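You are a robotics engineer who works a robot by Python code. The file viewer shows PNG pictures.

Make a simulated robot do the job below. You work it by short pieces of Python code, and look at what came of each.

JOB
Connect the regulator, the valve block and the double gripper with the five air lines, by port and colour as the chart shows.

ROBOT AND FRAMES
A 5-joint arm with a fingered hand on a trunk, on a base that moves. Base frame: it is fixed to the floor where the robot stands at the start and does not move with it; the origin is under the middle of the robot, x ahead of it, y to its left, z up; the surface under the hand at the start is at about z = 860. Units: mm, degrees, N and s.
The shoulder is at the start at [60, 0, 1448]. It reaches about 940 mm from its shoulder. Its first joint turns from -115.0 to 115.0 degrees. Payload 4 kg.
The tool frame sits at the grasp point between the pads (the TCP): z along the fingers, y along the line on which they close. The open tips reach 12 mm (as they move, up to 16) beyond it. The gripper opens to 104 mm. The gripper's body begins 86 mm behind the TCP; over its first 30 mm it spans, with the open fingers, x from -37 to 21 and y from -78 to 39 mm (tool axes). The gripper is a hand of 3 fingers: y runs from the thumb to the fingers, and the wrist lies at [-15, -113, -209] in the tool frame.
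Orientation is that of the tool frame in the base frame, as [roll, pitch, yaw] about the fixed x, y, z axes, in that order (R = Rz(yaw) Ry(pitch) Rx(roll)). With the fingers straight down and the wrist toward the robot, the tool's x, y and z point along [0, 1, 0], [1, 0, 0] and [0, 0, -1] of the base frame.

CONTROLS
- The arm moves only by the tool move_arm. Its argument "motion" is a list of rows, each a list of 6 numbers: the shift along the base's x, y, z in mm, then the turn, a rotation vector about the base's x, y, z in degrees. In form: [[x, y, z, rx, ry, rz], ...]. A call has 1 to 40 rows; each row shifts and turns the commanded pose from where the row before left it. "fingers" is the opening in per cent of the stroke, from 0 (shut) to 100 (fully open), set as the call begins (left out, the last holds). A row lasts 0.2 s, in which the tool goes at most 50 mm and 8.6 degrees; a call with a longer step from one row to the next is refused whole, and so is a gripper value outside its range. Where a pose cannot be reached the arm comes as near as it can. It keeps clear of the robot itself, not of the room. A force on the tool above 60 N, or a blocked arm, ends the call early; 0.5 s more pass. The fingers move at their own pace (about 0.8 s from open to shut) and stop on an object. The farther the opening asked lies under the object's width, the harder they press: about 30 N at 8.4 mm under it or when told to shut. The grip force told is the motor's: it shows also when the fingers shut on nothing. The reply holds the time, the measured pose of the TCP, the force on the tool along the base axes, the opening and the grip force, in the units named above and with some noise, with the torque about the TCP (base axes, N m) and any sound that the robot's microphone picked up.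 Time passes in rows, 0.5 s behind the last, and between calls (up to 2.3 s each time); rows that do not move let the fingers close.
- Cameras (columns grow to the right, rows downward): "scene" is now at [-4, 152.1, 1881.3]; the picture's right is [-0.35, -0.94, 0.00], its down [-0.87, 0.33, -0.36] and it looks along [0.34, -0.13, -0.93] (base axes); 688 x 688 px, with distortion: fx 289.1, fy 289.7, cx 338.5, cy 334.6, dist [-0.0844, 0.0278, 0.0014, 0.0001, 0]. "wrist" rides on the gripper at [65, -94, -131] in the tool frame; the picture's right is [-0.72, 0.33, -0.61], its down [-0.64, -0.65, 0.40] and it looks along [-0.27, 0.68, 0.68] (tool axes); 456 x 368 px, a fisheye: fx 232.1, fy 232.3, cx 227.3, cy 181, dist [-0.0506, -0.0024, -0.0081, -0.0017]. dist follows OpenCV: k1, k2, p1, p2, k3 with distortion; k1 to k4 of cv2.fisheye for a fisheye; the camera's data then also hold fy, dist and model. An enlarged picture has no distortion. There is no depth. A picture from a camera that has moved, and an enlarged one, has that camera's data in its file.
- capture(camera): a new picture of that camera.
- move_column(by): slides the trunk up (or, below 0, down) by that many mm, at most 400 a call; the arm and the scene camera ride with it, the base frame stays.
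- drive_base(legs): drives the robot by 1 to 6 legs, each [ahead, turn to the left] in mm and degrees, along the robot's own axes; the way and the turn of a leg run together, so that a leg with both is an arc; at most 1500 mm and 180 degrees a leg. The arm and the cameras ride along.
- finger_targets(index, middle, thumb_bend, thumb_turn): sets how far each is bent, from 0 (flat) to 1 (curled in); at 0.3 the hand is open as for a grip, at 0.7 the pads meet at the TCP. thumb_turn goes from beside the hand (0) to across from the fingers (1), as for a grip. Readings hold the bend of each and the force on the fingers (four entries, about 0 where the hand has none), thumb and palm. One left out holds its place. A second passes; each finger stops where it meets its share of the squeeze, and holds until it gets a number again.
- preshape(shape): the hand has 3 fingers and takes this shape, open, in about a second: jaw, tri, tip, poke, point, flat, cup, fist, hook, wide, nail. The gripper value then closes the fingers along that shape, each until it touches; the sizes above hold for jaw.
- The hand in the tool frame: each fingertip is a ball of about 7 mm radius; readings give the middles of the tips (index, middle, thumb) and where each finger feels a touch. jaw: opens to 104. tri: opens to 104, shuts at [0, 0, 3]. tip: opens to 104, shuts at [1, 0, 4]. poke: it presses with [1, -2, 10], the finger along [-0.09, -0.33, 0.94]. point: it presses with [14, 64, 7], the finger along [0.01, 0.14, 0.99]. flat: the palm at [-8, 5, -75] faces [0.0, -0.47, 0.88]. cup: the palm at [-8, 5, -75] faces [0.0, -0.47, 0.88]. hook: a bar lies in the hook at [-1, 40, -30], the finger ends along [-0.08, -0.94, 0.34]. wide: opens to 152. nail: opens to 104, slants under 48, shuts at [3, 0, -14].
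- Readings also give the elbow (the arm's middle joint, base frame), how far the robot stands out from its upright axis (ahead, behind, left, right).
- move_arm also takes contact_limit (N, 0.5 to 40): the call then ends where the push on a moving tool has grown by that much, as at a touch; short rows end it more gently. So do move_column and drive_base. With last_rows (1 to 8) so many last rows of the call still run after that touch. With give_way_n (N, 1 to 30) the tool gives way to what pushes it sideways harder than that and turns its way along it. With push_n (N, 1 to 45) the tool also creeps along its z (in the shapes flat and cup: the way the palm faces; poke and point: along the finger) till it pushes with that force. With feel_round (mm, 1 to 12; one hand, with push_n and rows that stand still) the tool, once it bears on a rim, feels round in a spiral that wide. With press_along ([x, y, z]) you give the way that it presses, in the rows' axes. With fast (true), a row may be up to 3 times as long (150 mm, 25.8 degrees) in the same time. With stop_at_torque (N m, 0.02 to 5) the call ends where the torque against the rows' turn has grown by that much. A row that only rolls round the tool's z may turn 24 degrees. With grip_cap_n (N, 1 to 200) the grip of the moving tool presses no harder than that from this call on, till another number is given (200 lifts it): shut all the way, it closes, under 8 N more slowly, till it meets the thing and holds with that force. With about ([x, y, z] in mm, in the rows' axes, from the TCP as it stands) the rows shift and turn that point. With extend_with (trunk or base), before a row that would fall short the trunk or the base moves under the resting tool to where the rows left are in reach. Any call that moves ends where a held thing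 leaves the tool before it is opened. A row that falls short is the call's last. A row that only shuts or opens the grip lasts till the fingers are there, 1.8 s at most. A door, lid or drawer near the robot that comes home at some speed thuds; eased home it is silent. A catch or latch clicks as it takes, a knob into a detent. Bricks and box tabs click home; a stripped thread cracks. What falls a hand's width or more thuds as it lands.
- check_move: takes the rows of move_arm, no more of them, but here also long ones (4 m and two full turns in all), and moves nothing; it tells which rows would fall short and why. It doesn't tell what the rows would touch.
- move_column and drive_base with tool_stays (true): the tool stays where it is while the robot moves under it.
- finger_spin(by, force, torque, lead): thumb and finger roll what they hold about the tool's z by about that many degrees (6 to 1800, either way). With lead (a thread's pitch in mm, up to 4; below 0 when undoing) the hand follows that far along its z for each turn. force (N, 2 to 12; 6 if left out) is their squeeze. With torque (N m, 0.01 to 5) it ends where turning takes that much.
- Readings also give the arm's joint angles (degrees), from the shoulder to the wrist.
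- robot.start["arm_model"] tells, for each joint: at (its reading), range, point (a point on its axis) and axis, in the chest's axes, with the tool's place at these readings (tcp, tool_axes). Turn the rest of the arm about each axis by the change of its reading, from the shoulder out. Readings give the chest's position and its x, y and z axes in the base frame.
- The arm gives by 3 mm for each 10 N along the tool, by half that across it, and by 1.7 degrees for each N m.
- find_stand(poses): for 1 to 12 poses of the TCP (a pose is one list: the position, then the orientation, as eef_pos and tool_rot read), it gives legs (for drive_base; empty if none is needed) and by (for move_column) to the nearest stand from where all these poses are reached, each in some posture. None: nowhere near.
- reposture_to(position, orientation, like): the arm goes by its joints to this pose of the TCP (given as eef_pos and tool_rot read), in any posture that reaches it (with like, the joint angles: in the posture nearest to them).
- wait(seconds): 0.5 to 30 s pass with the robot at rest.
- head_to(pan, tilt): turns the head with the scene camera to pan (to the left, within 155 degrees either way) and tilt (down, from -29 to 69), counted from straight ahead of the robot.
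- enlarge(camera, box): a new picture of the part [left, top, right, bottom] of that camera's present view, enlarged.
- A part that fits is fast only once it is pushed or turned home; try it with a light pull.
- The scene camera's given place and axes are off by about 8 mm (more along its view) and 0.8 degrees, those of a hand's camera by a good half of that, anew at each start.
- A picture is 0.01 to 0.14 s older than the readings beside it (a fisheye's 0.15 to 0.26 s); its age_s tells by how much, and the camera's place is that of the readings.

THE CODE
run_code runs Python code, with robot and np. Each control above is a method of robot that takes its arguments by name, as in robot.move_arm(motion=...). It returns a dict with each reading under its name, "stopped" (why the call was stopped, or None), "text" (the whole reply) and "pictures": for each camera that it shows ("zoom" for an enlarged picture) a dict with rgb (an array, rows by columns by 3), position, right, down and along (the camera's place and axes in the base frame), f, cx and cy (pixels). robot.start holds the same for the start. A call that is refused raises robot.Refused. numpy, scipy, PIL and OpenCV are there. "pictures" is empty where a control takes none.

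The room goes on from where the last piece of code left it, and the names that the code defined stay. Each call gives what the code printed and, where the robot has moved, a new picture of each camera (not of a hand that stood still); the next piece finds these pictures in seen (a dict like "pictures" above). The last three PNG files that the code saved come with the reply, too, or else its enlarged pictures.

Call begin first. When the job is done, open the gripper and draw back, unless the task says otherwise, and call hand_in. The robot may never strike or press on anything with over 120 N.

Request:
begin()

```text
The code runs in /workdir/runs/start0.
clock: 0.0
eef_pos: [334.6, 16.9, 1019.1]
tool_rot: [180.0, -0.2, 90.0]
contact_force: [0.5, 0.2, -0.5]
ft_torque: [-0.01, 0.01, 0.01]
opening: 103.7
gripper_force: 0.0
shape: jaw
bend: [0.3, 0.3, 0.3, 0.97]
finger forces: [0.0, 0.0, 0.0, 0.0, 0.1, 0.0]
fingertips: [[6.4, 57.8, 3.5], [-10.9, 59.0, 3.3], [0.1, -58.8, 2.0]]
joint angles: [-0.4, 67.3, 0.0, 146.5, 0.0, -70.8, 0.4]
elbow: [390.7, 0.7, 1544.5]
trunk travel left (down, up): [-961.0, 29.0]
robot x, y, heading: [1.3, -2.4, 0.3]
stands out: [457.0, 286.0, 326.0, 326.0]
chest position: [0.0, -1.1, 1447.0]
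chest axes: [[1.0, 0.0, 0.0], [0.0, 1.0, -0.0001], [0.0, 0.0001, 1.0]]
head pan, tilt: [-20.5, 68.8]
at 0 s; pictures: scene, wrist
```

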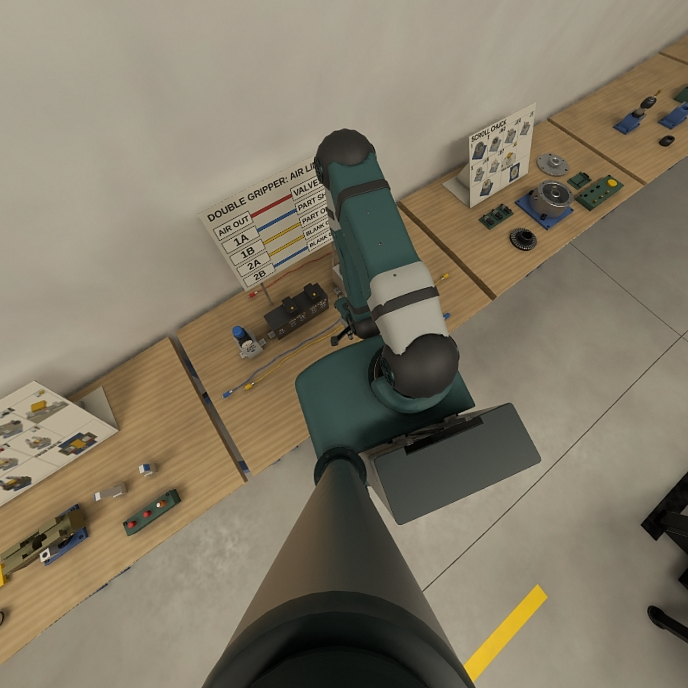

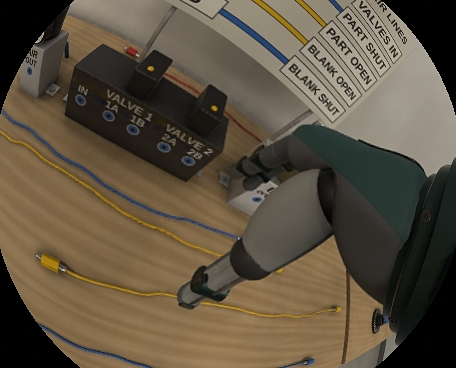

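```python
print({k:(v if k!='pictures' else None) for k,v in robot.start.items()})
for k,v in robot.start['pictures'].items():
    print(k,{a:b for a,b in v.items() if a!='rgb'})
r=robot.enlarge(camera='scene',box=[190,140,350,300])
r=robot.enlarge(camera='scene',box=[200,260,360,420])
r=robot.enlarge(camera='wrist',box=[0,0,240,200])
```

```text
{'stopped': None, 'text': 'clock: 0.0\neef_pos: [334.6, 16.9, 1019.1]\ntool_rot: [180.0, -0.2, 90.0]\ncontact_force: [0.5, 0.2, -0.5]\nft_torque: [-0.01, 0.01, 0.01]\nopening: 103.7\ngripper_force: 0.0\nshape: jaw\nbend: [0.3, 0.3, 0.3, 0.97]\nfinger forces: [0.0, 0.0, 0.0, 0.0, 0.1, 0.0]\nfingertips: [[6.4, 57.8, 3.5], [-10.9, 59.0, 3.3], [0.1, -58.8, 2.0]]\njoint angles: [-0.4, 67.3, 0.0, 146.5, 0.0, -70.8, 0.4]\nelbow: [390.7, 0.7, 1544.5]\ntrunk travel left (down, up): [-961.0, 29.0]\nrobot x, y, heading: [1.3, -2.4, 0.3]\nstands out: [457.0, 286.0, 326.0, 326.0]\nchest position: [0.0, -1.1, 1447.0]\nchest axes: [[1.0, 0.0, 0.0], [0.0, 1.0, -0.0001], [0.0, 0.0001, 1.0]]\nhead pan, tilt: [-20.5, 68.8]', 'clock': 0.0, 'eef_pos': [334.6, 16.9, 1019.1], 'tool_rot': [180.0, -0.2, 90.0], 'contact_force': [0.5, 0.2, -0.5], 'ft_torque': [-0.01, 0.01, 0.01], 'opening': 103.7, 'gripper_force': 0.0, 'shape': 'jaw', 'bend': [0.3, 0.3, 0.3, 0.97], 'finger forces': [0.0, 0.0, 0.0, 0.0, 0.1, 0.0], 'fingertips': [[6.4, 57.8, 3.5], [-10.9, 59.0, 3.3], [0.1, -58.8, 2.0]], 'joint angles': [-0.4, 67.3, 0.0, 146.5, 0.0, -70.8, 0.4], 'elbow': [390.7, 0.7, 1544.5], 'trunk travel left (down, up)': [-961.0, 29.0], 'robot x, y, heading': [1.3, -2.4, 0.3], 'stands out': [457.0, 286.0, 326.0, 326.0], 'chest position': [0.0, -1.1, 1447.0], 'chest axes': [[1.0, 0.0, 0.0], [0.0, 1.0, -0.0001], [0.0, 0.0001, 1.0]], 'head pan, tilt': [-20.5, 68.8], 'pictures':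 None, 'arm_model': {'at': [-0.43, 67.31, 0.0, 146.52, 0.0, -70.84, 0.36], 'range': [[-112.0, 112.0], [-18.0, 155.0], [0.0, 0.0], [2.0, 147.0], [0.0, 0.0], [-115.0, 115.0], [-172.0, 172.0]], 'point': [[60.0, -0.1, -99.9], [60.0, -0.1, 0.1], [153.9, 0.6, 39.3], [387.5, 2.3, 96.5], [355.3, 2.1, -18.6], [221.1, 1.1, -218.9], [263.2, 1.4, -274.8]], 'axis': [[0.0, 0.0001, -1.0], [-0.0075, 1.0, 0.0001], [0.0, 0.0, 0.0], [-0.0075, 1.0, 0.0001], [0.0, 0.0, 0.0], [-0.0075, 1.0, 0.0001], [0.6019, 0.0046, -0.7986]], 'slides': [False, False, False, False, False, False, False], 'tcp': [334.5, 17.3, -428.1], 'tool_axes': [[-0.0025, 1.0, 0.0038], [1.0, 0.0025, 0.0001], [0.0001, 0.0038, -1.0]]}}
scene {'position': array([  -4. ,  152.1, 1881.3]), 'right': array([-3.501e-01, -9.367e-01,  1.000e-04]), 'down': array([-0.8731,  0.3263, -0.3624]), 'along': array([ 0.3394, -0.1269, -0.932 ]), 'f': 289.1, 'cx': 338.5, 'cy': 334.6, 'fy': 289.7, 'dist': array([-0.0844,  0.0278,  0.0014,  0.0001,  0.    ]), 'model': 'radial', 'age_s': 0.024}
wrist {'position': array([ 240.1,   81.6, 1150.6]), 'right': array([ 0.3262, -0.7223,  0.6099]), 'down': array([-0.6515, -0.6392, -0.4086]), 'along': array([ 0.685 , -0.264 , -0.6791]), 'f': 232.1, 'cx': 227.3, 'cy': 181.0, 'fy': 232.3, 'dist': array([-0.0506, -0.0024, -0.0081, -0.0017]), 'model': 'fisheye', 'age_s': 0.215}
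at 0 s; pictures: 002_zoom.png, 003_zoom.png, 004_zoom.png
```

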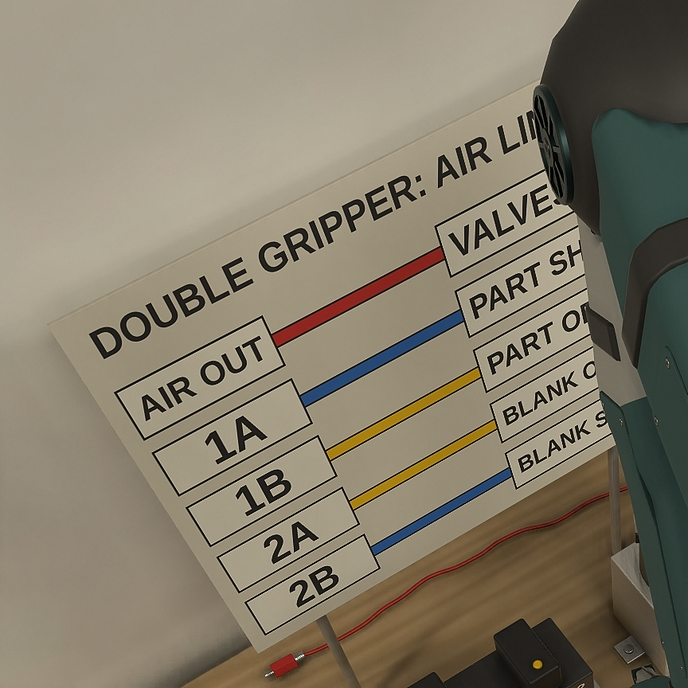

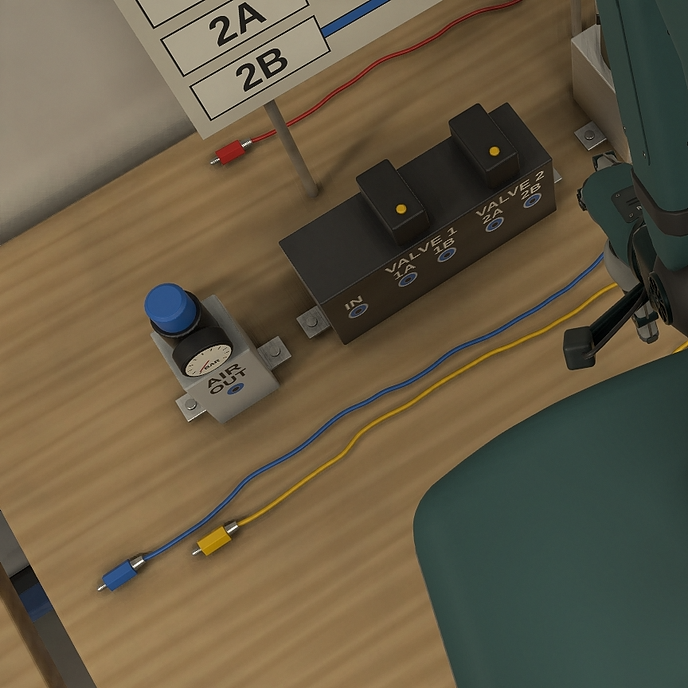

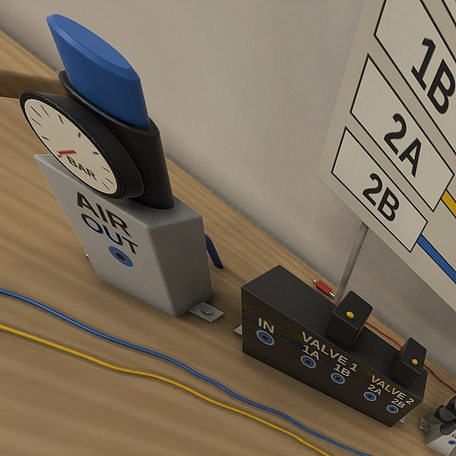

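```python
import cv2, json
from PIL import Image
from scipy.spatial.transform import Rotation as Ro
from scipy.optimize import least_squares
np.set_printoptions(precision=2,suppress=True,linewidth=160)
def ray(p,uv):
    uv=np.array(uv,float).reshape(-1,1,2)
    K=np.array([[p['f'],0,p['cx']],[0,p.get('fy',p['f']),p['cy']],[0,0,1]],float)
    m=p.get('model')
    if m=='fisheye': n=cv2.fisheye.undistortPoints(uv,K,np.array(p['dist'],float))
    elif m=='radial': n=cv2.undistortPointsIter(uv,K,np.array(p['dist'],float),None,None,(3,100,1e-9))
    else: n=(uv-[p['cx'],p['cy']])/[K[0,0],K[1,1]]
    n=n.reshape(-1,2)
    d=n[:,:1]*p['right']+n[:,1:]*p['down']+p['along']
    d/=np.linalg.norm(d,axis=1,keepdims=True)
    return d if len(d)>1 else d[0]
def onz(p,uv,z=860):
    d=ray(p,uv); o=np.array(p['position'])
    return o+d*((z-o[2])/d[...,2])[...,None]
def proj(p,X):
    X=np.array(X,float).reshape(-1,3)-p['position']
    c=np.stack([X@p['right'],X@p['down'],X@p['along']],1)
    K=np.array([[p['f'],0,p['cx']],[0,p.get('fy',p['f']),p['cy']],[0,0,1]],float)
    m=p.get('model')
    if m=='fisheye':
        r=np.hypot(c[:,0],c[:,1]); th=np.arctan2(r,c[:,2]); k=p['dist']
        td=th*(1+k[0]*th**2+k[1]*th**4+k[2]*th**6+k[3]*th**8)
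        u=np.stack([K[0,0]*td*c[:,0]/r+K[0,2],K[1,1]*td*c[:,1]/r+K[1,2]],1)
    elif m=='radial':
        u=cv2.projectPoints(c,np.zeros(3),np.zeros(3),K,np.array(p['dist'],float))[0].reshape(-1,2)
    else: u=c[:,:2]/c[:,2:]*[K[0,0],K[1,1]]+K[:2,2]
    return u if len(u)>1 else u[0]
def tri(obs):
    A=np.zeros((3,3));b=np.zeros(3)
    for p,uv in obs:
        d=ray(p,uv);M=np.eye(3)-np.outer(d,d);A+=M;b+=M@p['position']
    X=np.linalg.solve(A,b)
    return X,[float(np.round(np.linalg.norm(np.cross(X-p['position'],ray(p,uv))),2)) for p,uv in obs]
S0=robot.start['pictures']['scene'];W0=robot.start['pictures']['wrist']
for n,uv in dict(blueL=(228,395),yelL=(250,386),redL=(252,294),yelR=(446,277),blueR=(447,316),tabFL=(250,476),tabFR=(494,297),tabBL=(178,330),vb=(277,338)).items(): print(n,onz(S0,uv))
print({k:v for k,v in r['pictures']['zoom'].items() if k!='rgb'})
AM=robot.start['arm_model']
def fk(q,chest=np.array([0,0,1447.]),CA=np.eye(3)):
    P=np.array(AM['tcp'],float);R=np.array(AM['tool_axes'],float).T
    for i in [6,5,3,1,0]:
        a=np.array(AM['axis'][i]);a=a/np.linalg.norm(a);pt=np.array(AM['point'][i])
        Q=Ro.from_rotvec(a*np.radians(q[i]-AM['at'][i])).as_matrix()
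        P=Q@(P-pt)+pt;R=Q@R
    return chest+CA@P,CA@R
print(fk(AM['at']))
print(robot.check_move(motion=[[0,-250,100,0,0,-40]])['text'])
```

```text
blueL [290.35 461.47 860.  ]
yelL [294.48 378.64 860.  ]
redL [655.65 279.48 860.  ]
yelR [ 452.36 -497.82  860.  ]
blueR [ 292.08 -414.56  860.  ]
tabFL [  7.74 455.1  860.  ]
tabFR [ 299.93 -641.93  860.  ]
tabBL [606.25 594.17 860.  ]
vb [436.62 236.04 860.  ]
{'position': array([ 240.1,   81.6, 1150.6]), 'right': array([ 0.33, -0.72,  0.61]), 'down': array([-0.65, -0.64, -0.41]), 'along': array([ 0.69, -0.26, -0.68]), 'f': 198.8, 'cx': 426.1, 'cy': 426.1, 'age_s': 0.215}
(array([ 334.5,   17.3, 1018.9]), array([[-0.,  1.,  0.],
       [ 1.,  0.,  0.],
       [ 0.,  0., -1.]]))
would fall short: row 1 (row 1: joint 3 at its end (1 is at the shoulder); short by 264.0 mm and 39.0 degrees; no clear posture reaches the last pose from here; it does with the tool turned by [19.0, 23.0, 0.0] degrees about the base axes; with extend_with the robot looks for a place from which the rows are in reach)
fingertips at the last pose, as now bent (base frame): [[383.0, -265.0, 1116.0], [373.0, -279.0, 1115.0], [289.0, -195.0, 1117.0]]
at 0 s; pictures: scene, wrist
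```

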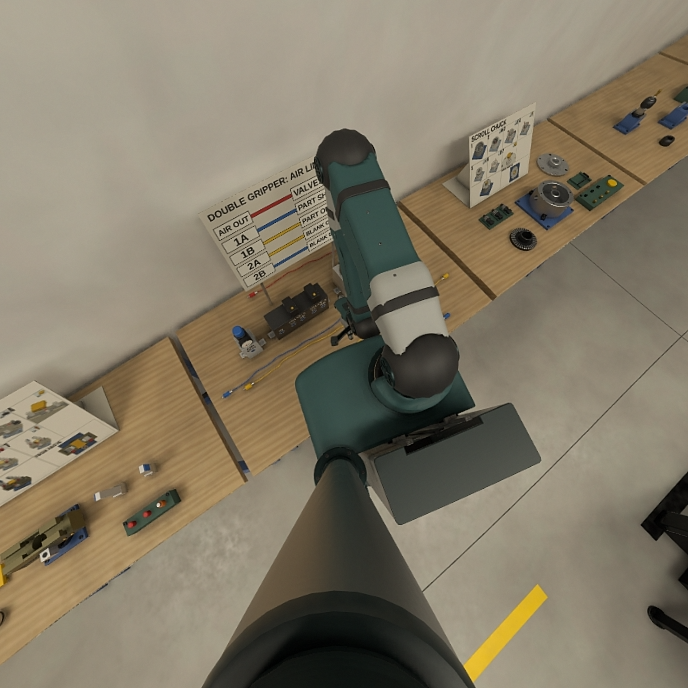

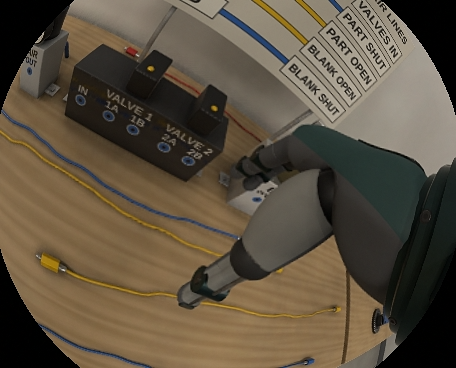

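```python
LAST={}
def upd(r):
    global LAST
    LAST=dict(r); return r
upd(robot.start)
def Rof(r=None):
    r=r or LAST
    return Ro.from_euler('xyz',r['tool_rot'],degrees=True).as_matrix()
def Pof(r=None): return np.array((r or LAST)['eef_pos'],float)
def brief(r=None):
    r=r or LAST
    print('t',r['clock'],'P',r['eef_pos'],'rot',r['tool_rot'],'F',r['contact_force'],'open',r['opening'],'grip',r['gripper_force'],'q',[r['joint angles'][i] for i in (0,1,3,5,6)],'STOP:' if r['stopped'] else '',r['stopped'] or '')
def chest(r=None):
    r=r or LAST
    return np.array(r['chest position'],float),np.array(r['chest axes'],float).T
def rows_from(poses,P0=None,R0=None):
    P0=Pof() if P0 is None else P0;R0=Rof() if R0 is None else R0
    rows=[]
    for P,R in poses:
        rows.append(list(map(float,np.r_[P-P0,np.degrees(Ro.from_matrix(R@R0.T).as_rotvec())])));P0,R0=P,R
    return rows
def goq(q,step=35,astep=6,**kw):
    q0=np.array(LAST['joint angles'],float);q=np.array(q,float);c,CA=chest()
    n=1
    while True:
        ps=[fk(q0+(q-q0)*i/n,c,CA) for i in range(n+1)]
        rows=np.array(rows_from(ps[1:],*ps[0]))
        if np.linalg.norm(rows[:,:3],axis=1).max()<step and np.linalg.norm(rows[:,3:],axis=1).max()<astep: break
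        n+=1
    for i in range(0,n,40):
        r=upd(robot.move_arm(motion=rows[i:i+40].tolist(),**kw))
        if r['stopped']: break
    brief(r);return r
q=np.array(LAST['joint angles']);q[0]=60;q[3]=144
print(fk(q))
r=goq(q);print(r['text'])
print(fk(r['joint angles'],*chest()))
```

```text
(array([ 222.12, -250.2 , 1017.03]), array([[ 0.87,  0.49,  0.03],
       [ 0.5 , -0.87, -0.04],
       [ 0.  ,  0.04, -1.  ]]))
t 2.7 P [224.0, -250.1, 1018.5] rot [177.4, -0.2, 29.6] F [0.9, -0.3, -0.9] open 103.7 grip 0.1 q [59.9, 67.1, 144.1, -70.8, 0.5]  
clock: 2.7
eef_pos: [224.0, -250.1, 1018.5]
tool_rot: [177.4, -0.2, 29.6]
contact_force: [0.9, -0.3, -0.9]
ft_torque: [-0.01, -0.01, -0.01]
opening: 103.7
gripper_force: 0.1
shape: jaw
bend: [0.3, 0.3, 0.3, 0.97]
finger forces: [0.1, 0.1, 0.1, 0.0, 0.0, 0.0]
fingertips: [[6.4, 57.8, 3.5], [-10.9, 59.0, 3.3], [0.1, -58.8, 2.0]]
joint angles: [59.9, 67.1, 0.0, 144.1, 0.0, -70.8, 0.5]
elbow: [224.0, -282.0, 1545.7]
joints allow a turn about the tool's z of: [0.0, 0.0]
trunk travel left (down, up): [-961.0, 29.0]
robot x, y, heading: [1.3, -2.4, 0.3]
stands out: [299.0, 286.0, 326.0, 366.0]
chest position: [-0.2, -1.2, 1447.0]
chest axes: [[1.0, 0.0, 0.0001], [0.0, 1.0, 0.0], [-0.0001, 0.0, 1.0]]
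head pan, tilt: [-20.5, 68.8]
(array([ 222.75, -251.61, 1018.16]), array([[ 0.87,  0.49,  0.03],
       [ 0.5 , -0.87, -0.04],
       [ 0.01,  0.05, -1.  ]]))
at 3 s; pictures: scene, wrist
```

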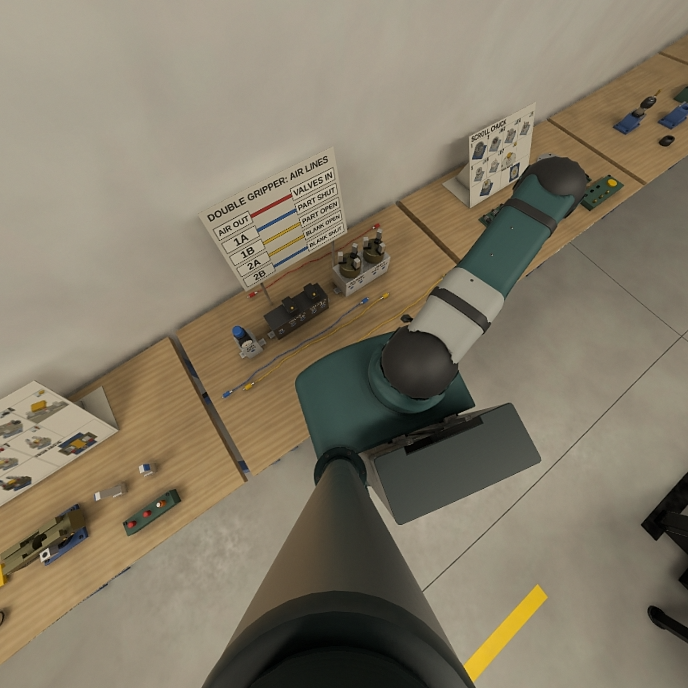

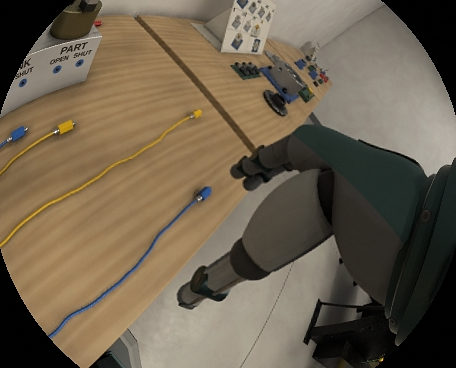

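```python
S1=seen['scene'];W1=seen['wrist']
Z1=robot.enlarge(camera='scene',box=[310,210,420,320])['pictures']['zoom']
Z2=robot.enlarge(camera='scene',box=[225,265,340,380])['pictures']['zoom']
Z3=robot.enlarge(camera='wrist',box=[10,20,130,140])['pictures']['zoom']
```

```text
at 3 s; pictures: 009_zoom.png, 010_zoom.png, 011_zoom.png
```

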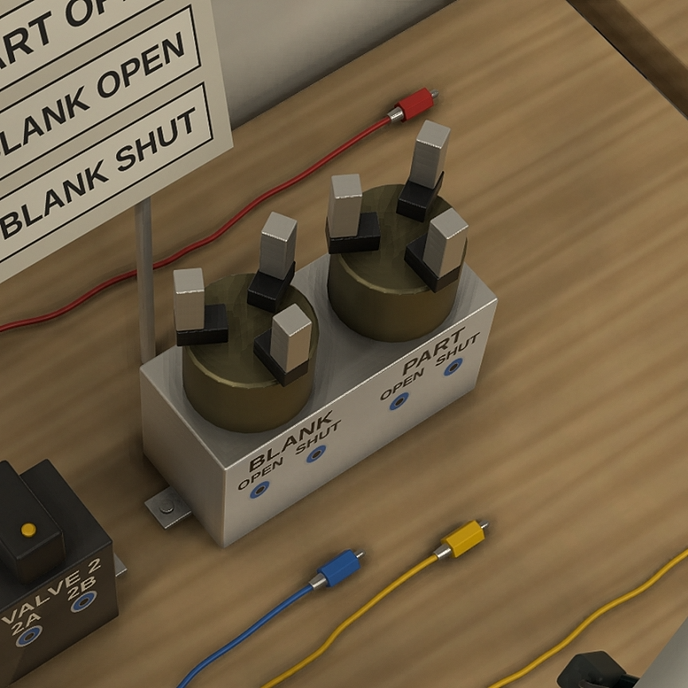

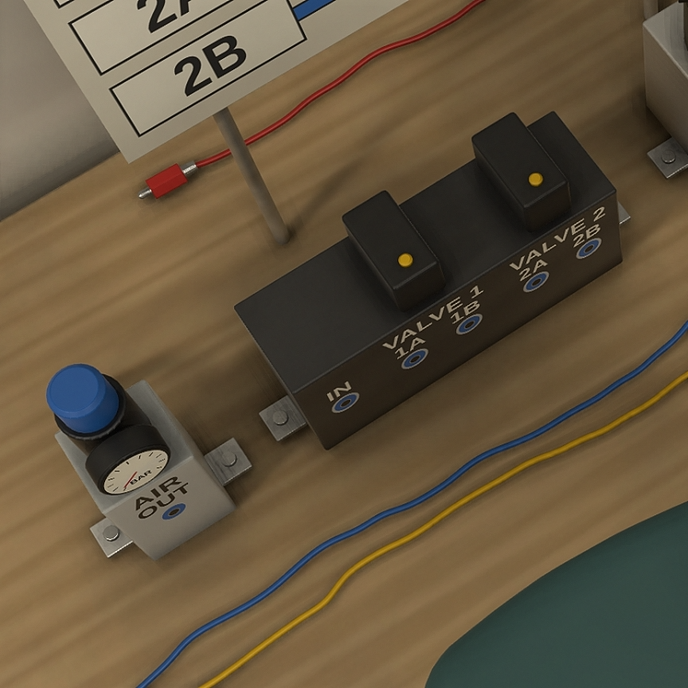

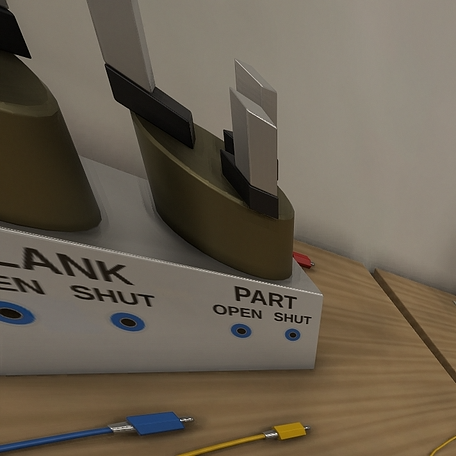

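```python
names=['AIR','IN','1A','1B','2A','2B','BO','BS','PO','PS']
sc={'AIR':(Z2,(174,511)),'IN':(Z2,(345,401)),'1A':(Z2,(414,358)),'1B':(Z2,(468,324)),'2A':(Z2,(535,281)),'2B':(Z2,(588,247)),'BO':(Z1,(259,490)),'BS':(Z1,(316,454)),'PO':(Z1,(399,401)),'PS':(Z1,(453,367))}
wr={'AIR':(W0,(29,71)),'IN':(W0,(80.5,100)),'1A':(W0,(108.5,116)),'1B':(W0,(133,129.5)),'2A':(W0,(164,147)),'2B':(W0,(188.5,161)),'BO':(W0,(258,199)),'BS':(Z3,(127,322)),'PO':(Z3,(240,330)),'PS':(Z3,(292,335))}
PORT={}
for n in names:
    X,e=tri([sc[n],wr[n]]);PORT[n]=X;print(n,X,e)
for n,(p,uv) in dict(redR=(Z1,(415,103)),redRtip=(Z1,(438,93)),redL=(Z2,(167,181)),redLtip=(Z2,(138,196)),blueR=(Z1,(339,567)),yelR=(Z1,(462,539)),b0=(Z1,(322,578)),b1=(Z1,(355,557)),btip=(Z1,(364,552)),bfer=(Z1,(311,586))).items(): print(n,onz(p,uv,868))
for n,(p,uv) in dict(postL=(Z2,(283,238)),vbFL=(Z2,(327,449)),vbFR=(Z2,(621,262)),gFL=(Z1,(223,547)),gFR=(Z1,(476,390)),rFL=(Z2,(157,558)),rFR=(Z2,(234,509)),tabBR=(S1,(397,203)),tabBL=(S1,(178,330))).items(): print(n,onz(p,uv,860))
```

```text
AIR [378.27 321.98 933.45] [10.42, 10.42]
IN [409.45 212.   933.04] [11.81, 11.81]
1A [424.97 167.35 927.7 ] [12.36, 12.36]
1B [441.98 131.32 917.27] [12.36, 12.36]
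2A [470.99  82.9  893.86] [12.02, 12.02]
2B [496.57  39.36 873.15] [10.3, 10.3]
BO [ 535.5  -102.18  873.36] [4.2, 4.2]
BS [ 517.13 -129.57  911.65] [10.37, 10.37]
PO [ 542.34 -196.62  903.56] [9.82, 9.82]
PS [ 560.52 -243.63  895.7 ] [9.0, 9.0]
redR [ 794.61 -329.77  868.  ]
redRtip [ 797.17 -349.01  868.  ]
redL [646.72 278.58 868.  ]
redLtip [642.38 299.73 868.  ]
blueR [ 464.54 -134.38  868.  ]
yelR [ 455.49 -217.08  868.  ]
b0 [ 461.   -121.08  868.  ]
b1 [ 467.66 -146.86  868.  ]
btip [ 468.99 -153.73  868.  ]
bfer [ 458.13 -112.28  868.  ]
postL [582.15 217.27 860.  ]
vbFL [426.23 231.83 860.  ]
vbFR [485.66  10.42 860.  ]
gFL [508.42 -71.19 860.  ]
gFR [ 560.71 -275.24  860.  ]
rFL [393.56 351.62 860.  ]
rFR [407.92 298.15 860.  ]
tabBR [ 895.21 -479.3   860.  ]
tabBL [606.13 594.14 860.  ]
at 3 s; pictures: none, as the robot has not moved
```

```python
TH=np.radians(14.9)
def setframe(th):
    global TH,U,V,TF
    TH=th;U=np.array([np.cos(TH),np.sin(TH),0]);V=np.array([-np.sin(TH),np.cos(TH),0]);TF=np.array([U,V,[0,0,1]]).T
setframe(TH)
Zup=np.array([0,0,1.])
T=lambda u,v,z: u*U+v*V+z*Zup
toT=lambda X: np.array(X)@TF
for n in names: print(n,toT(PORT[n]), toT(onz(*sc[n],900)))
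LOG=[]
def zoom_at(cam,p,X,half):
    uv=proj(p,X);h,w=p['rgb'].shape[:2]
    if not(half*0.3<uv[0]<w-half*0.3 and half*0.3<uv[1]<h-half*0.3): return None
    cx=min(max(uv[0],half),w-half);cy=min(max(uv[1],half),h-half)
    return robot.enlarge(camera=cam,box=[int(cx-half),int(cy-half),int(cx-half)+2*half,int(cy-half)+2*half])['pictures']['zoom']
def rings(z,amin=30):
    im=z['rgb'].astype(float);m=((im[...,2]-im[...,0])>18)&(im[...,2]>im[...,1])
    m=m.astype(np.uint8)
    cs,hi=cv2.findContours(m,cv2.RETR_CCOMP,cv2.CHAIN_APPROX_NONE);out=[]
    for i,c in enumerate(cs):
        if hi[0][i][3]!=-1 or len(c)<12 or hi[0][i][2]==-1: continue
        A=cv2.contourArea(c)
        if A<amin: continue
        e=cv2.fitEllipse(c);Ae=np.pi*e[1][0]*e[1][1]/4
        if abs(A/Ae-1)<0.08: out.append((np.array(e[0]),e[1],e[2]))
    return out
for z in (Z1,Z2,Z3): print([(a.round(1),np.round(b,1)) for a,b,c in rings(z)])
q=np.array(LAST['joint angles']);q[0]=25;q[3]=144
r=goq(q)
```

```text
AIR [448.35 213.89 933.45] [473.77 212.17 900.  ]
IN [450.2   99.59 933.04] [475.23  90.15 900.  ]
1A [453.71  52.45 927.7 ] [475.04  39.66 900.  ]
1B [460.88  13.26 917.27] [475.09  -0.69 900.  ]
2A [476.47 -41.   893.86] [475.63 -51.98 900.  ]
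2B [490.   -89.65 873.15] [476.06 -93.29 900.  ]
BO [ 491.22 -236.44  873.36] [ 475.8  -228.68  900.  ]
BS [ 466.42 -258.19  911.65] [ 475.93 -274.21  900.  ]
PO [ 473.55 -329.46  903.56] [ 476.47 -342.2   900.  ]
PS [ 479.02 -379.56  895.7 ] [ 476.53 -387.14  900.  ]
[]
[(array([173.3, 511.1]), array([ 8.7, 24.1]))]
[(array([292.1, 334.4]), array([11.4, 14.7])), (array([240.6, 330.4]), array([12.9, 19.9])), (array([127.2, 321.6]), array([16.2, 34.7]))]
t 5.1 P [336.6, -109.7, 1016.8] rot [177.5, -0.2, 64.8] F [0.2, -0.3, 0.8] open 103.7 grip 0.0 q [24.8, 67.5, 144.0, -71.0, 0.6]
at 5 s; pictures: scene, wrist
```

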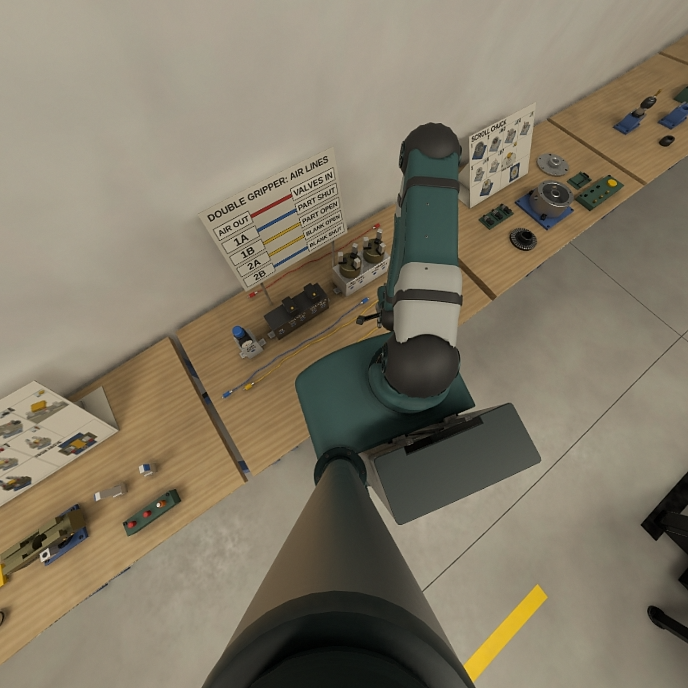

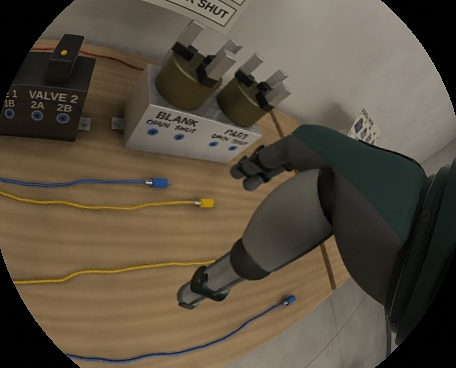

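```python
for n in names:
    t=toT(onz(*sc[n],905));PORT[n]=T(472,t[1],905)
def rings(z,amin=30,th=10):
    im=cv2.GaussianBlur(z['rgb'].astype(float),(0,0),0.8);s=(im[...,2]-im[...,0])
    m=((s>th)&(im[...,2]>im[...,1])).astype(np.uint8)
    cs,hi=cv2.findContours(m,cv2.RETR_CCOMP,cv2.CHAIN_APPROX_NONE);out=[]
    for i,c in enumerate(cs):
        if hi[0][i][3]!=-1 or len(c)<12: continue
        A=cv2.contourArea(c)
        if A<amin: continue
        e=cv2.fitEllipse(c);Ae=np.pi*e[1][0]*e[1][1]/4
        if abs(A/Ae-1)<0.05 and hi[0][i][2]!=-1: out.append((np.array(e[0]),e[1],e[2]))
    return out
OBS=[]  # (view id, cam, name, camera position, camera axes of parent, ray in parent camera, tool pose)
def camR(p): return np.array([p['right'],p['down'],p['along']]).T
def collect(cam,which=None,half=30,tol=14,show=False):
    p=robot.capture(camera=cam)['pictures'][cam];got=[]
    vid=len(LOG);LOG.append((dict(LAST,pictures=None),p))
    for n in (which or names):
        z=zoom_at(cam,p,PORT[n],half)
        if z is None: continue
        best=None
        for c,ax,an in rings(z):
            d=ray(z,c);e=np.linalg.norm(np.cross(PORT[n]-z['position'],d))
            if e<tol and (best is None or e<best[0]): best=(e,d,c,ax)
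        if best:
            OBS.append(dict(v=vid,cam=cam,n=n,o=np.array(z['position']),d=best[1],Rc=camR(p)));got.append((n,round(best[0],1)))
    print(vid,cam,got);return p
p=collect('wrist',tol=22)
p=collect('scene',half=20,tol=15)
```

```text
0 wrist [('2A', np.float64(15.5)), ('BO', np.float64(19.4)), ('BS', np.float64(21.3)), ('PO', np.float64(15.6)), ('PS', np.float64(18.2))]
1 scene [('AIR', np.float64(0.7)), ('IN', np.float64(0.3)), ('1A', np.float64(0.2)), ('1B', np.float64(0.6)), ('2A', np.float64(0.7)), ('2B', np.float64(0.8)), ('BO', np.float64(1.4)), ('BS', np.float64(1.6)), ('PO', np.float64(2.0)), ('PS', np.float64(2.1))]
at 5 s; pictures: 030_zoom.png, 031_zoom.png, 032_zoom.png
```

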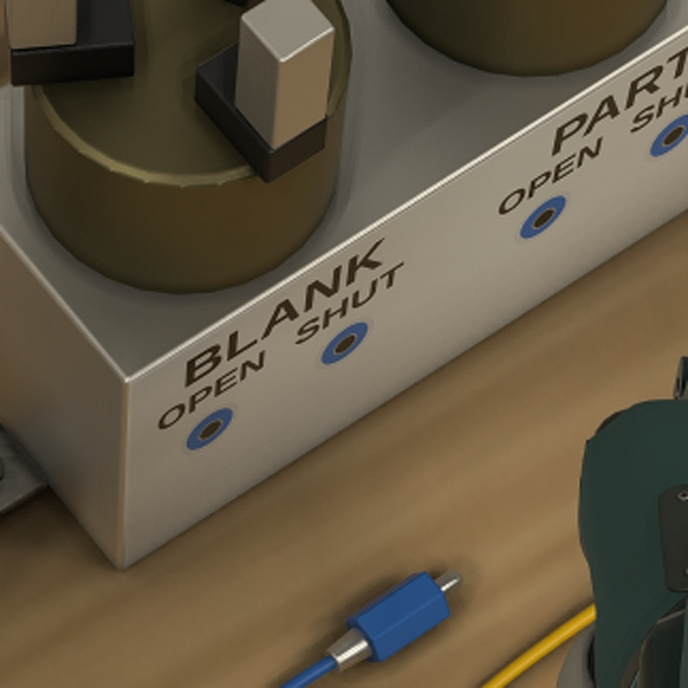

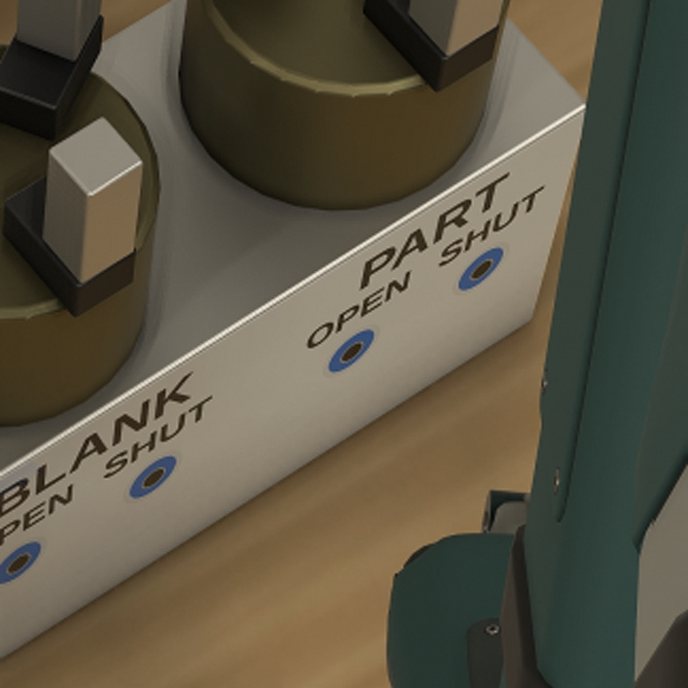

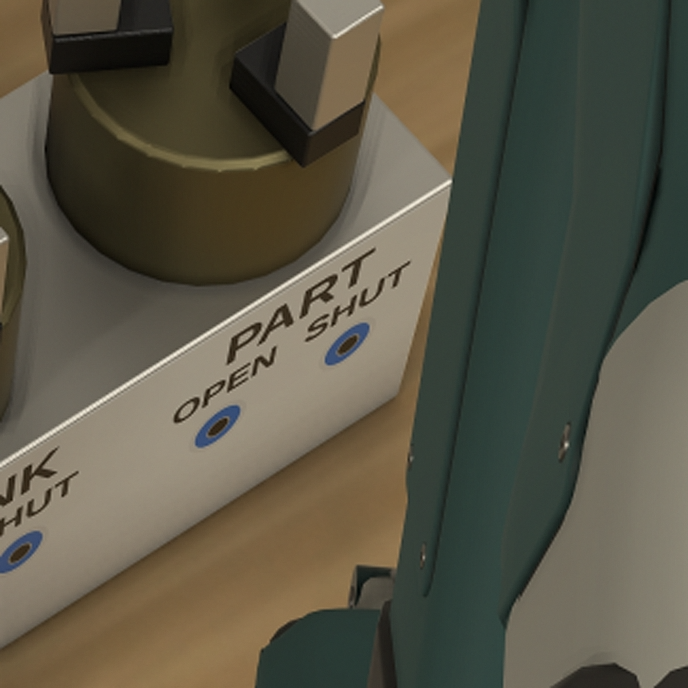

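```python
JI=[0,1,3,5,6]
LO=np.array([AM['range'][i][0] for i in JI]);HI=np.array([AM['range'][i][1] for i in JI])
def q7(x):
    q=np.zeros(7);q[JI]=x;return q
RAX=np.array(AM['tool_axes'])@np.array(AM['axis'][6]);print('roll axis in tool',RAX)
def ik(P,at,aw,x0=None,c=None,CA=None,pt=np.zeros(3)):
    if c is None: c,CA=chest()
    x0=np.array(LAST['joint angles'])[JI] if x0 is None else np.array(x0,float)
    x0=np.clip(x0,LO+.6,HI-.6)
    def f(x):
        p,R=fk(q7(x),c,CA);return np.r_[p+R@pt-P,200*(R@at-aw),1e-4*(x-x0)]
    s=least_squares(f,x0,bounds=(LO+.5,HI-.5));return s.x,np.linalg.norm(s.fun[:6])
for o in OBS:
    if o['cam']=='wrist':
        X=PORT[o['n']];t=(472-o['o']@U)/(o['d']@U);print(o['n'],toT(o['o']+t*o['d']-X))
q=np.array(LAST['joint angles']);q[0]=-10;q[3]=140;q[1]=64;q[5]=-64
print(toT(fk(q)[0]))
r=goq(q);p=collect('wrist',tol=24)
```

```text
roll axis in tool [0.  0.6 0.8]
2A [  0.   -14.31  -7.93]
BO [  0.   -23.83  -5.5 ]
BS [ 0.   21.53 -5.51]
PO [  0.   -23.06  -3.78]
PS [ 0.   21.35 -3.94]
[ 393.67  -28.76 1020.12]
t 6.8 P [389.5, 73.0, 1020.7] rot [177.0, -0.3, 99.5] F [-0.2, 0.1, -0.2] open 103.7 grip 0.0 q [-9.8, 63.9, 139.9, -63.8, 0.6]  
2 wrist [('IN', np.float64(22.3)), ('1A', np.float64(14.8)), ('2A', np.float64(15.8)), ('BO', np.float64(15.4)), ('BS', np.float64(18.5)), ('PO', np.float64(11.2)), ('PS', np.float64(16.4))]
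at 7 s; pictures: scene, wrist, 042_zoom.png, 043_zoom.png, 044_zoom.png
```

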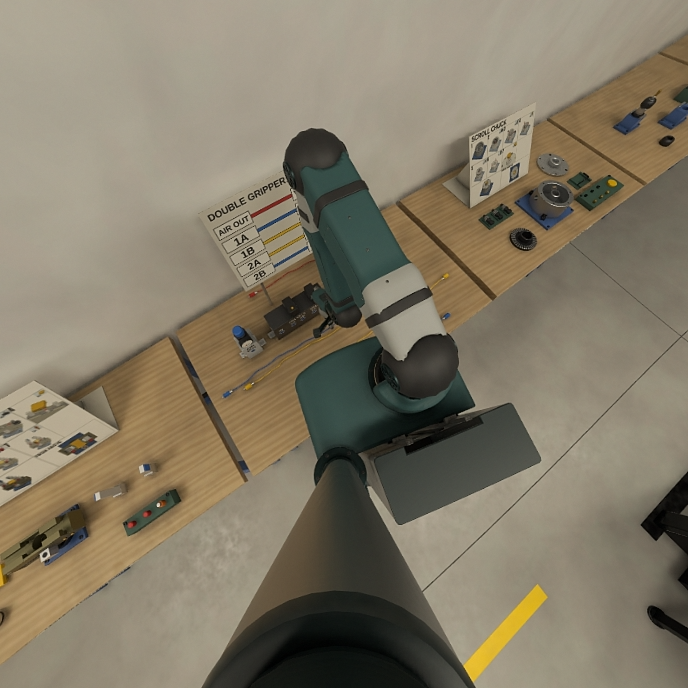

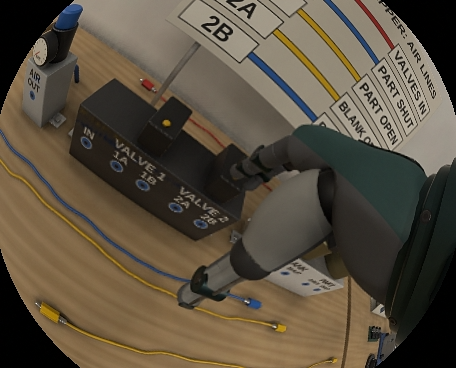

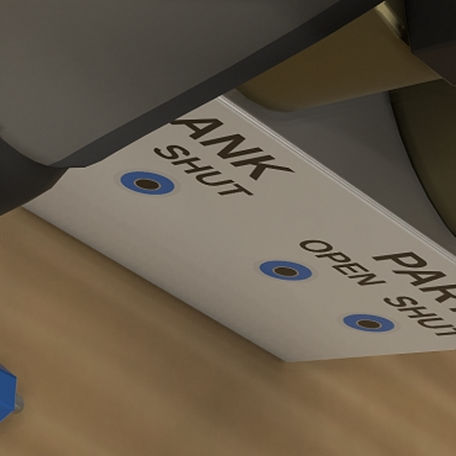

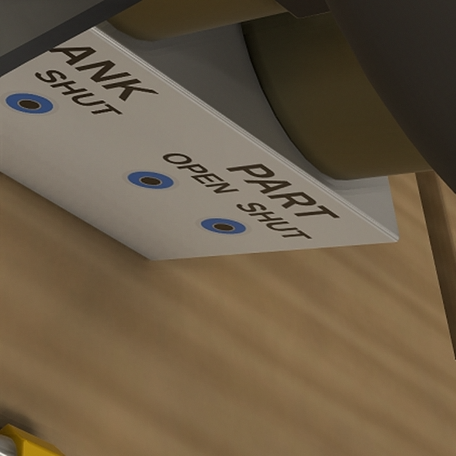

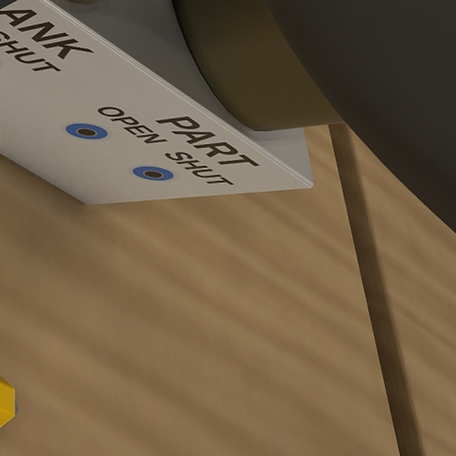

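```python
OBS=[o for o in OBS if o['cam']=='scene']
for n in names: PORT[n]=PORT[n]+T(0,-20,-4)
def rings(z,amin=30):
    im=cv2.GaussianBlur(z['rgb'].astype(float),(0,0),0.7);s=(im[...,2]-im[...,0])
    m0=((s>8)&(im[...,2]>im[...,1])).astype(np.uint8)
    nl,lab,st,ce=cv2.connectedComponentsWithStats(m0);out=[]
    for i in range(1,nl):
        x,y,w,h,a=st[i]
        if a<amin or x<2 or y<2 or x+w>s.shape[1]-2 or y+h>s.shape[0]-2: continue
        x0,y0=max(x-5,0),max(y-5,0);sub=s[y0:y+h+5,x0:x+w+5]
        pk=np.percentile(s[lab==i],80);bg=np.median(np.r_[sub[0],sub[-1],sub[:,0],sub[:,-1]])
        k=4;big=cv2.resize(sub,None,fx=k,fy=k,interpolation=cv2.INTER_CUBIC)
        m=(big>0.5*(pk+bg)).astype(np.uint8)
        cs,hi=cv2.findContours(m,cv2.RETR_CCOMP,cv2.CHAIN_APPROX_NONE)
        if not cs: continue
        j=int(np.argmax([cv2.contourArea(c) for c in cs]));c=cs[j]
        if len(c)<12 or hi[0][j][2]==-1: continue
        e=cv2.fitEllipse(c);A=cv2.contourArea(c);Ae=np.pi*e[1][0]*e[1][1]/4
        if abs(A/Ae-1)<0.03: out.append(((np.array(e[0])+.5)/k-.5+[x0,y0],np.array(e[1])/k,e[2]))
    return out
import os,glob
def clean():
    pass
p=collect('wrist',tol=11)
def view(x,tol=11):
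    P,R=fk(q7(x),*chest());print('to',toT(P))
    r=goq(q7(x));upd(robot.wait(seconds=0.5));return collect('wrist',tol=tol)
p=view([-45,64,140,-64,0])
p=view([-30,62,142,-62,-35])
p=view([5,62,142,-62,-35])
```

```text
3 wrist [('IN', np.float64(6.4)), ('1A', np.float64(9.4)), ('1B', np.float64(7.3)), ('2A', np.float64(6.0)), ('BO', np.float64(3.8)), ('PO', np.float64(2.0))]
to [ 340.38  164.8  1020.01]
t 9.0 P [284.9, 245.5, 1020.7] rot [176.9, 0.1, 135.2] F [0.6, -0.7, 0.8] open 103.7 grip 0.1 q [-45.0, 64.0, 140.4, -64.3, -0.2]  
4 wrist [('1A', np.float64(5.6)), ('2A', np.float64(6.6))]
to [ 370.97   59.7  1025.51]
t 11.7 P [345.1, 156.7, 1025.7] rot [-175.7, 20.6, 148.8] F [0.9, -0.3, -0.8] open 103.7 grip 0.1 q [-30.1, 61.9, 141.8, -61.7, -34.8]  
5 wrist [('IN', np.float64(9.0)), ('1A', np.float64(5.0))]
to [ 358.09 -133.76 1025.5 ]
t 14.6 P [380.0, -36.6, 1024.8] rot [-175.5, 20.7, 113.8] F [0.4, -0.6, -0.2] open 103.7 grip 0.0 q [5.2, 61.9, 141.9, -61.8, -35.1]  
6 wrist [('IN', np.float64(6.5)), ('1A', np.float64(9.2)), ('1B', np.float64(8.0)), ('2A', np.float64(5.8)), ('BO', np.float64(6.4))]
at 15 s; pictures: scene, wrist, 084_zoom.png, 085_zoom.png, 086_zoom.png
```

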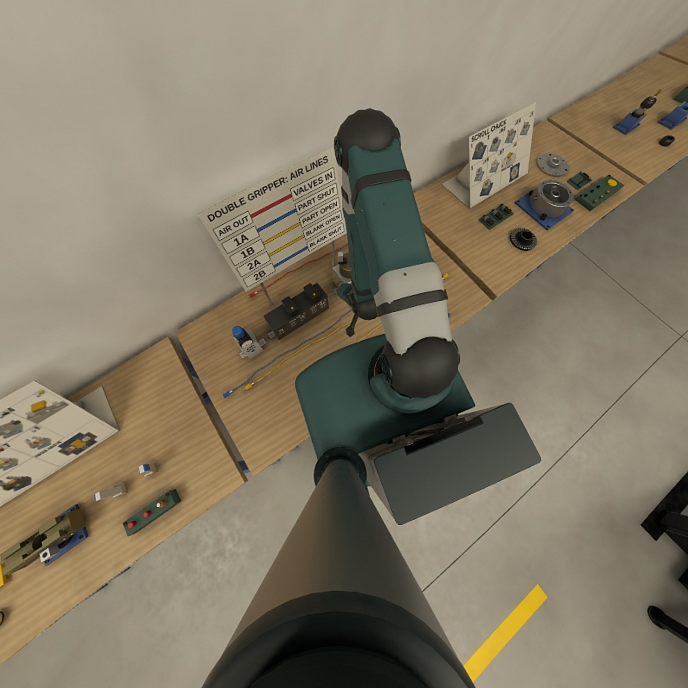

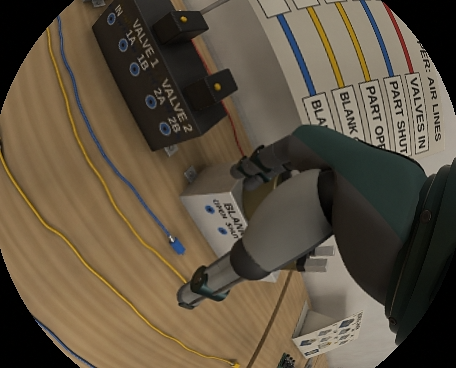

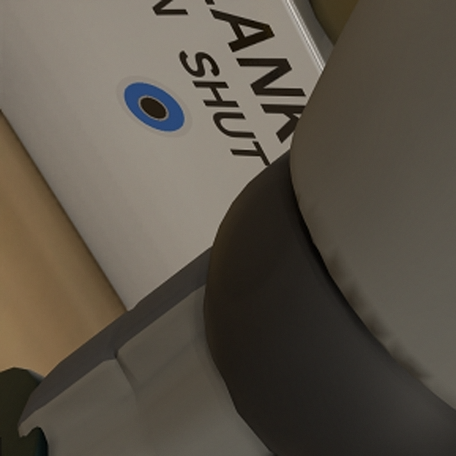

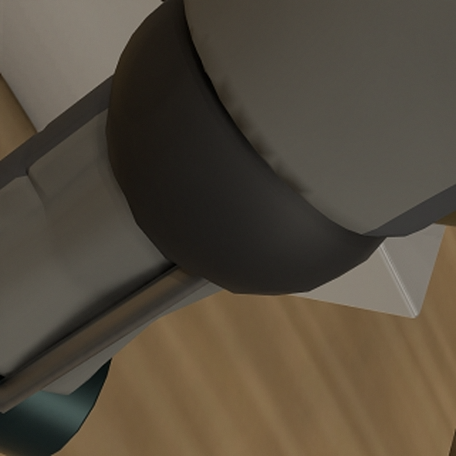

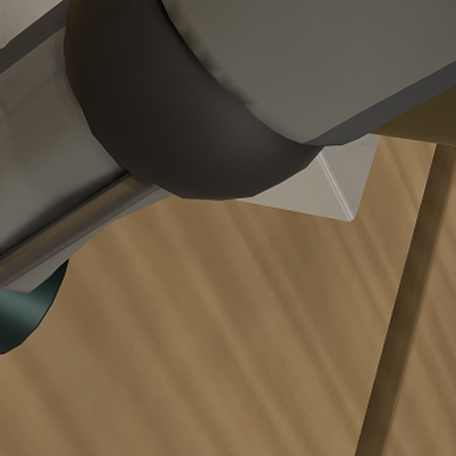

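```python
def triO(os_):
    A=np.zeros((3,3));b=np.zeros(3)
    for o in os_:
        M=np.eye(3)-np.outer(o['d'],o['d']);A+=M;b+=M@o['o']
    X=np.linalg.solve(A,b);return X,[round(float(np.linalg.norm(np.cross(X-o['o'],o['d']))),1) for o in os_]
for n in names:
    os_=[o for o in OBS if o['n']==n and o['cam']=='wrist']
    if len(os_)>1:
        X,e=triO(os_);print(n,toT(X),e,toT(PORT[n]))
p=seen['wrist']
for n in ['2B','BS']:
    z=zoom_at('wrist',p,PORT[n],30)
    print({k:v for k,v in z.items() if k!='rgb'})
    for c,ax,an in rings(z):
        d=ray(z,c);t=(472-z['position']@U)/(d@U);print(n,c,ax,toT(z['position']+t*d),proj(z,PORT[n]))
```

```text
IN [459.38  66.2  906.64] [3.1, 2.2, 1.1] [472.    70.45 901.  ]
1A [456.84  25.08 910.32] [3.7, 1.3, 1.1, 1.6] [472.    20.21 901.  ]
1B [468.76 -25.64 896.35] [0.0, 0.0] [472.   -19.94 901.  ]
2A [459.29 -65.38 909.12] [3.2, 1.9, 1.7] [472.   -70.96 901.  ]
BO [ 474.13 -258.02  893.45] [0.4, 0.4] [ 472.   -246.76  901.  ]
{'position': array([ 259.6,   28.9, 1131.4]), 'right': array([ 0.53, -0.27,  0.8 ]), 'down': array([-0.33, -0.94, -0.1 ]), 'along': array([ 0.78, -0.21, -0.59]), 'f': 1624.4, 'cx': 563.5, 'cy': 430.4, 'age_s': 0.211}
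2B [105.63  47.24] [58.21 92.53] [472.   -68.46 893.38] [246.56 244.31]
{'position': array([ 259.6,   28.9, 1131.4]), 'right': array([ 0.53, -0.27,  0.8 ]), 'down': array([-0.33, -0.94, -0.1 ]), 'along': array([ 0.78, -0.21, -0.59]), 'f': 1570.5, 'cx': 185.7, 'cy': -238.6, 'age_s': 0.211}
BS [153.68 106.55] [37.39 67.34] [ 472.   -255.81  896.24] [229.   214.75]
at 15 s; pictures: 088_zoom.png, 089_zoom.png
```

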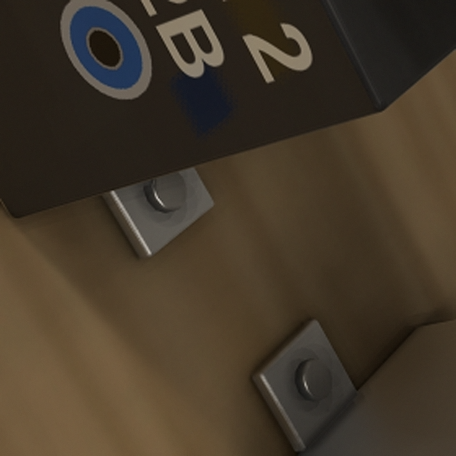

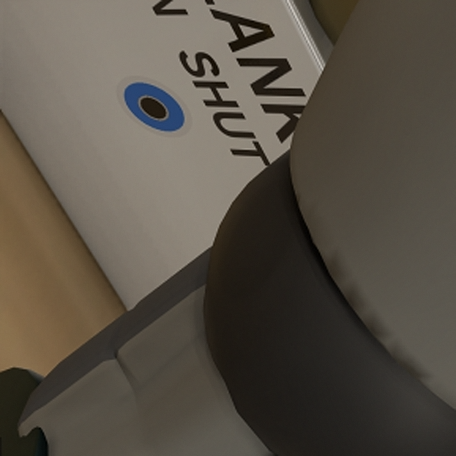

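```python
for n in names: PORT[n]=PORT[n]+T(0,43,-5)
keep=[]
for o in OBS:
    if o['cam']=='wrist':
        es={n:np.linalg.norm(np.cross(PORT[n]-o['o'],o['d'])) for n in names};n=min(es,key=es.get)
        if es[n]>11: print('drop',o['v'],o['n'],n,es[n]);continue
        o['n']=n
    keep.append(o)
OBS=keep
p=collect('wrist')
p=view([30,62,144,-66,-10])
p=view([10,58,144,-52,35])
p=view([-25,58,144,-52,35])
p=view([-55,58,142,-55,20])
```

```text
7 wrist [('IN', np.float64(10.9)), ('1A', np.float64(8.1)), ('1B', np.float64(5.6)), ('2A', np.float64(3.2)), ('2B', np.float64(1.9)), ('BO', np.float64(4.9)), ('BS', np.float64(5.8))]
to [ 288.97 -234.97 1033.85]
t 17.2 P [339.5, -152.3, 1036.8] rot [177.4, 6.6, 68.1] F [0.7, 0.7, 0.4] open 103.7 grip 0.0 q [29.9, 61.9, 144.1, -66.1, -10.3]  
8 wrist [('2A', np.float64(9.0)), ('2B', np.float64(7.6)), ('BO', np.float64(1.6)), ('BS', np.float64(1.4)), ('PO', np.float64(2.6)), ('PS', np.float64(3.5))]
to [ 352.21 -117.24 1038.35]
t 20.0 P [371.2, -22.1, 1037.5] rot [-168.6, -16.9, 48.8] F [-0.4, 0.5, 0.6] open 103.7 grip 0.1 q [10.0, 58.2, 144.1, -52.6, 35.0]  
9 wrist [('1A', np.float64(10.0)), ('1B', np.float64(8.2)), ('2A', np.float64(6.6)), ('2B', np.float64(5.8)), ('BO', np.float64(5.2)), ('BS', np.float64(5.3))]
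to [ 356.75   69.76 1038.39]
t 22.2 P [324.6, 158.6, 1039.1] rot [-168.1, -16.5, 83.4] F [-0.3, 0.8, 0.3] open 103.7 grip 0.0 q [-24.7, 57.9, 144.2, -51.9, 35.1]  
10 wrist [('AIR', np.float64(10.5)), ('IN', np.float64(6.2)), ('1A', np.float64(5.8)), ('1B', np.float64(6.5))]
to [ 295.94  218.16 1040.27]
t 24.4 P [252.5, 267.8, 1039.7] rot [-175.0, -12.5, 120.3] F [-1.0, 0.0, -0.2] open 103.7 grip 0.0 q [-49.4, 58.2, 142.3, -54.8, 22.6]  
11 wrist [('AIR', np.float64(5.7)), ('1B', np.float64(7.3)), ('2A', np.float64(7.8)), ('2B', np.float64(7.7)), ('BO', np.float64(8.3)), ('BS', np.float64(8.0)), ('PO', np.float64(7.5))]
at 25 s; pictures: scene, wrist, 144_zoom.png, 145_zoom.png, 146_zoom.png
```

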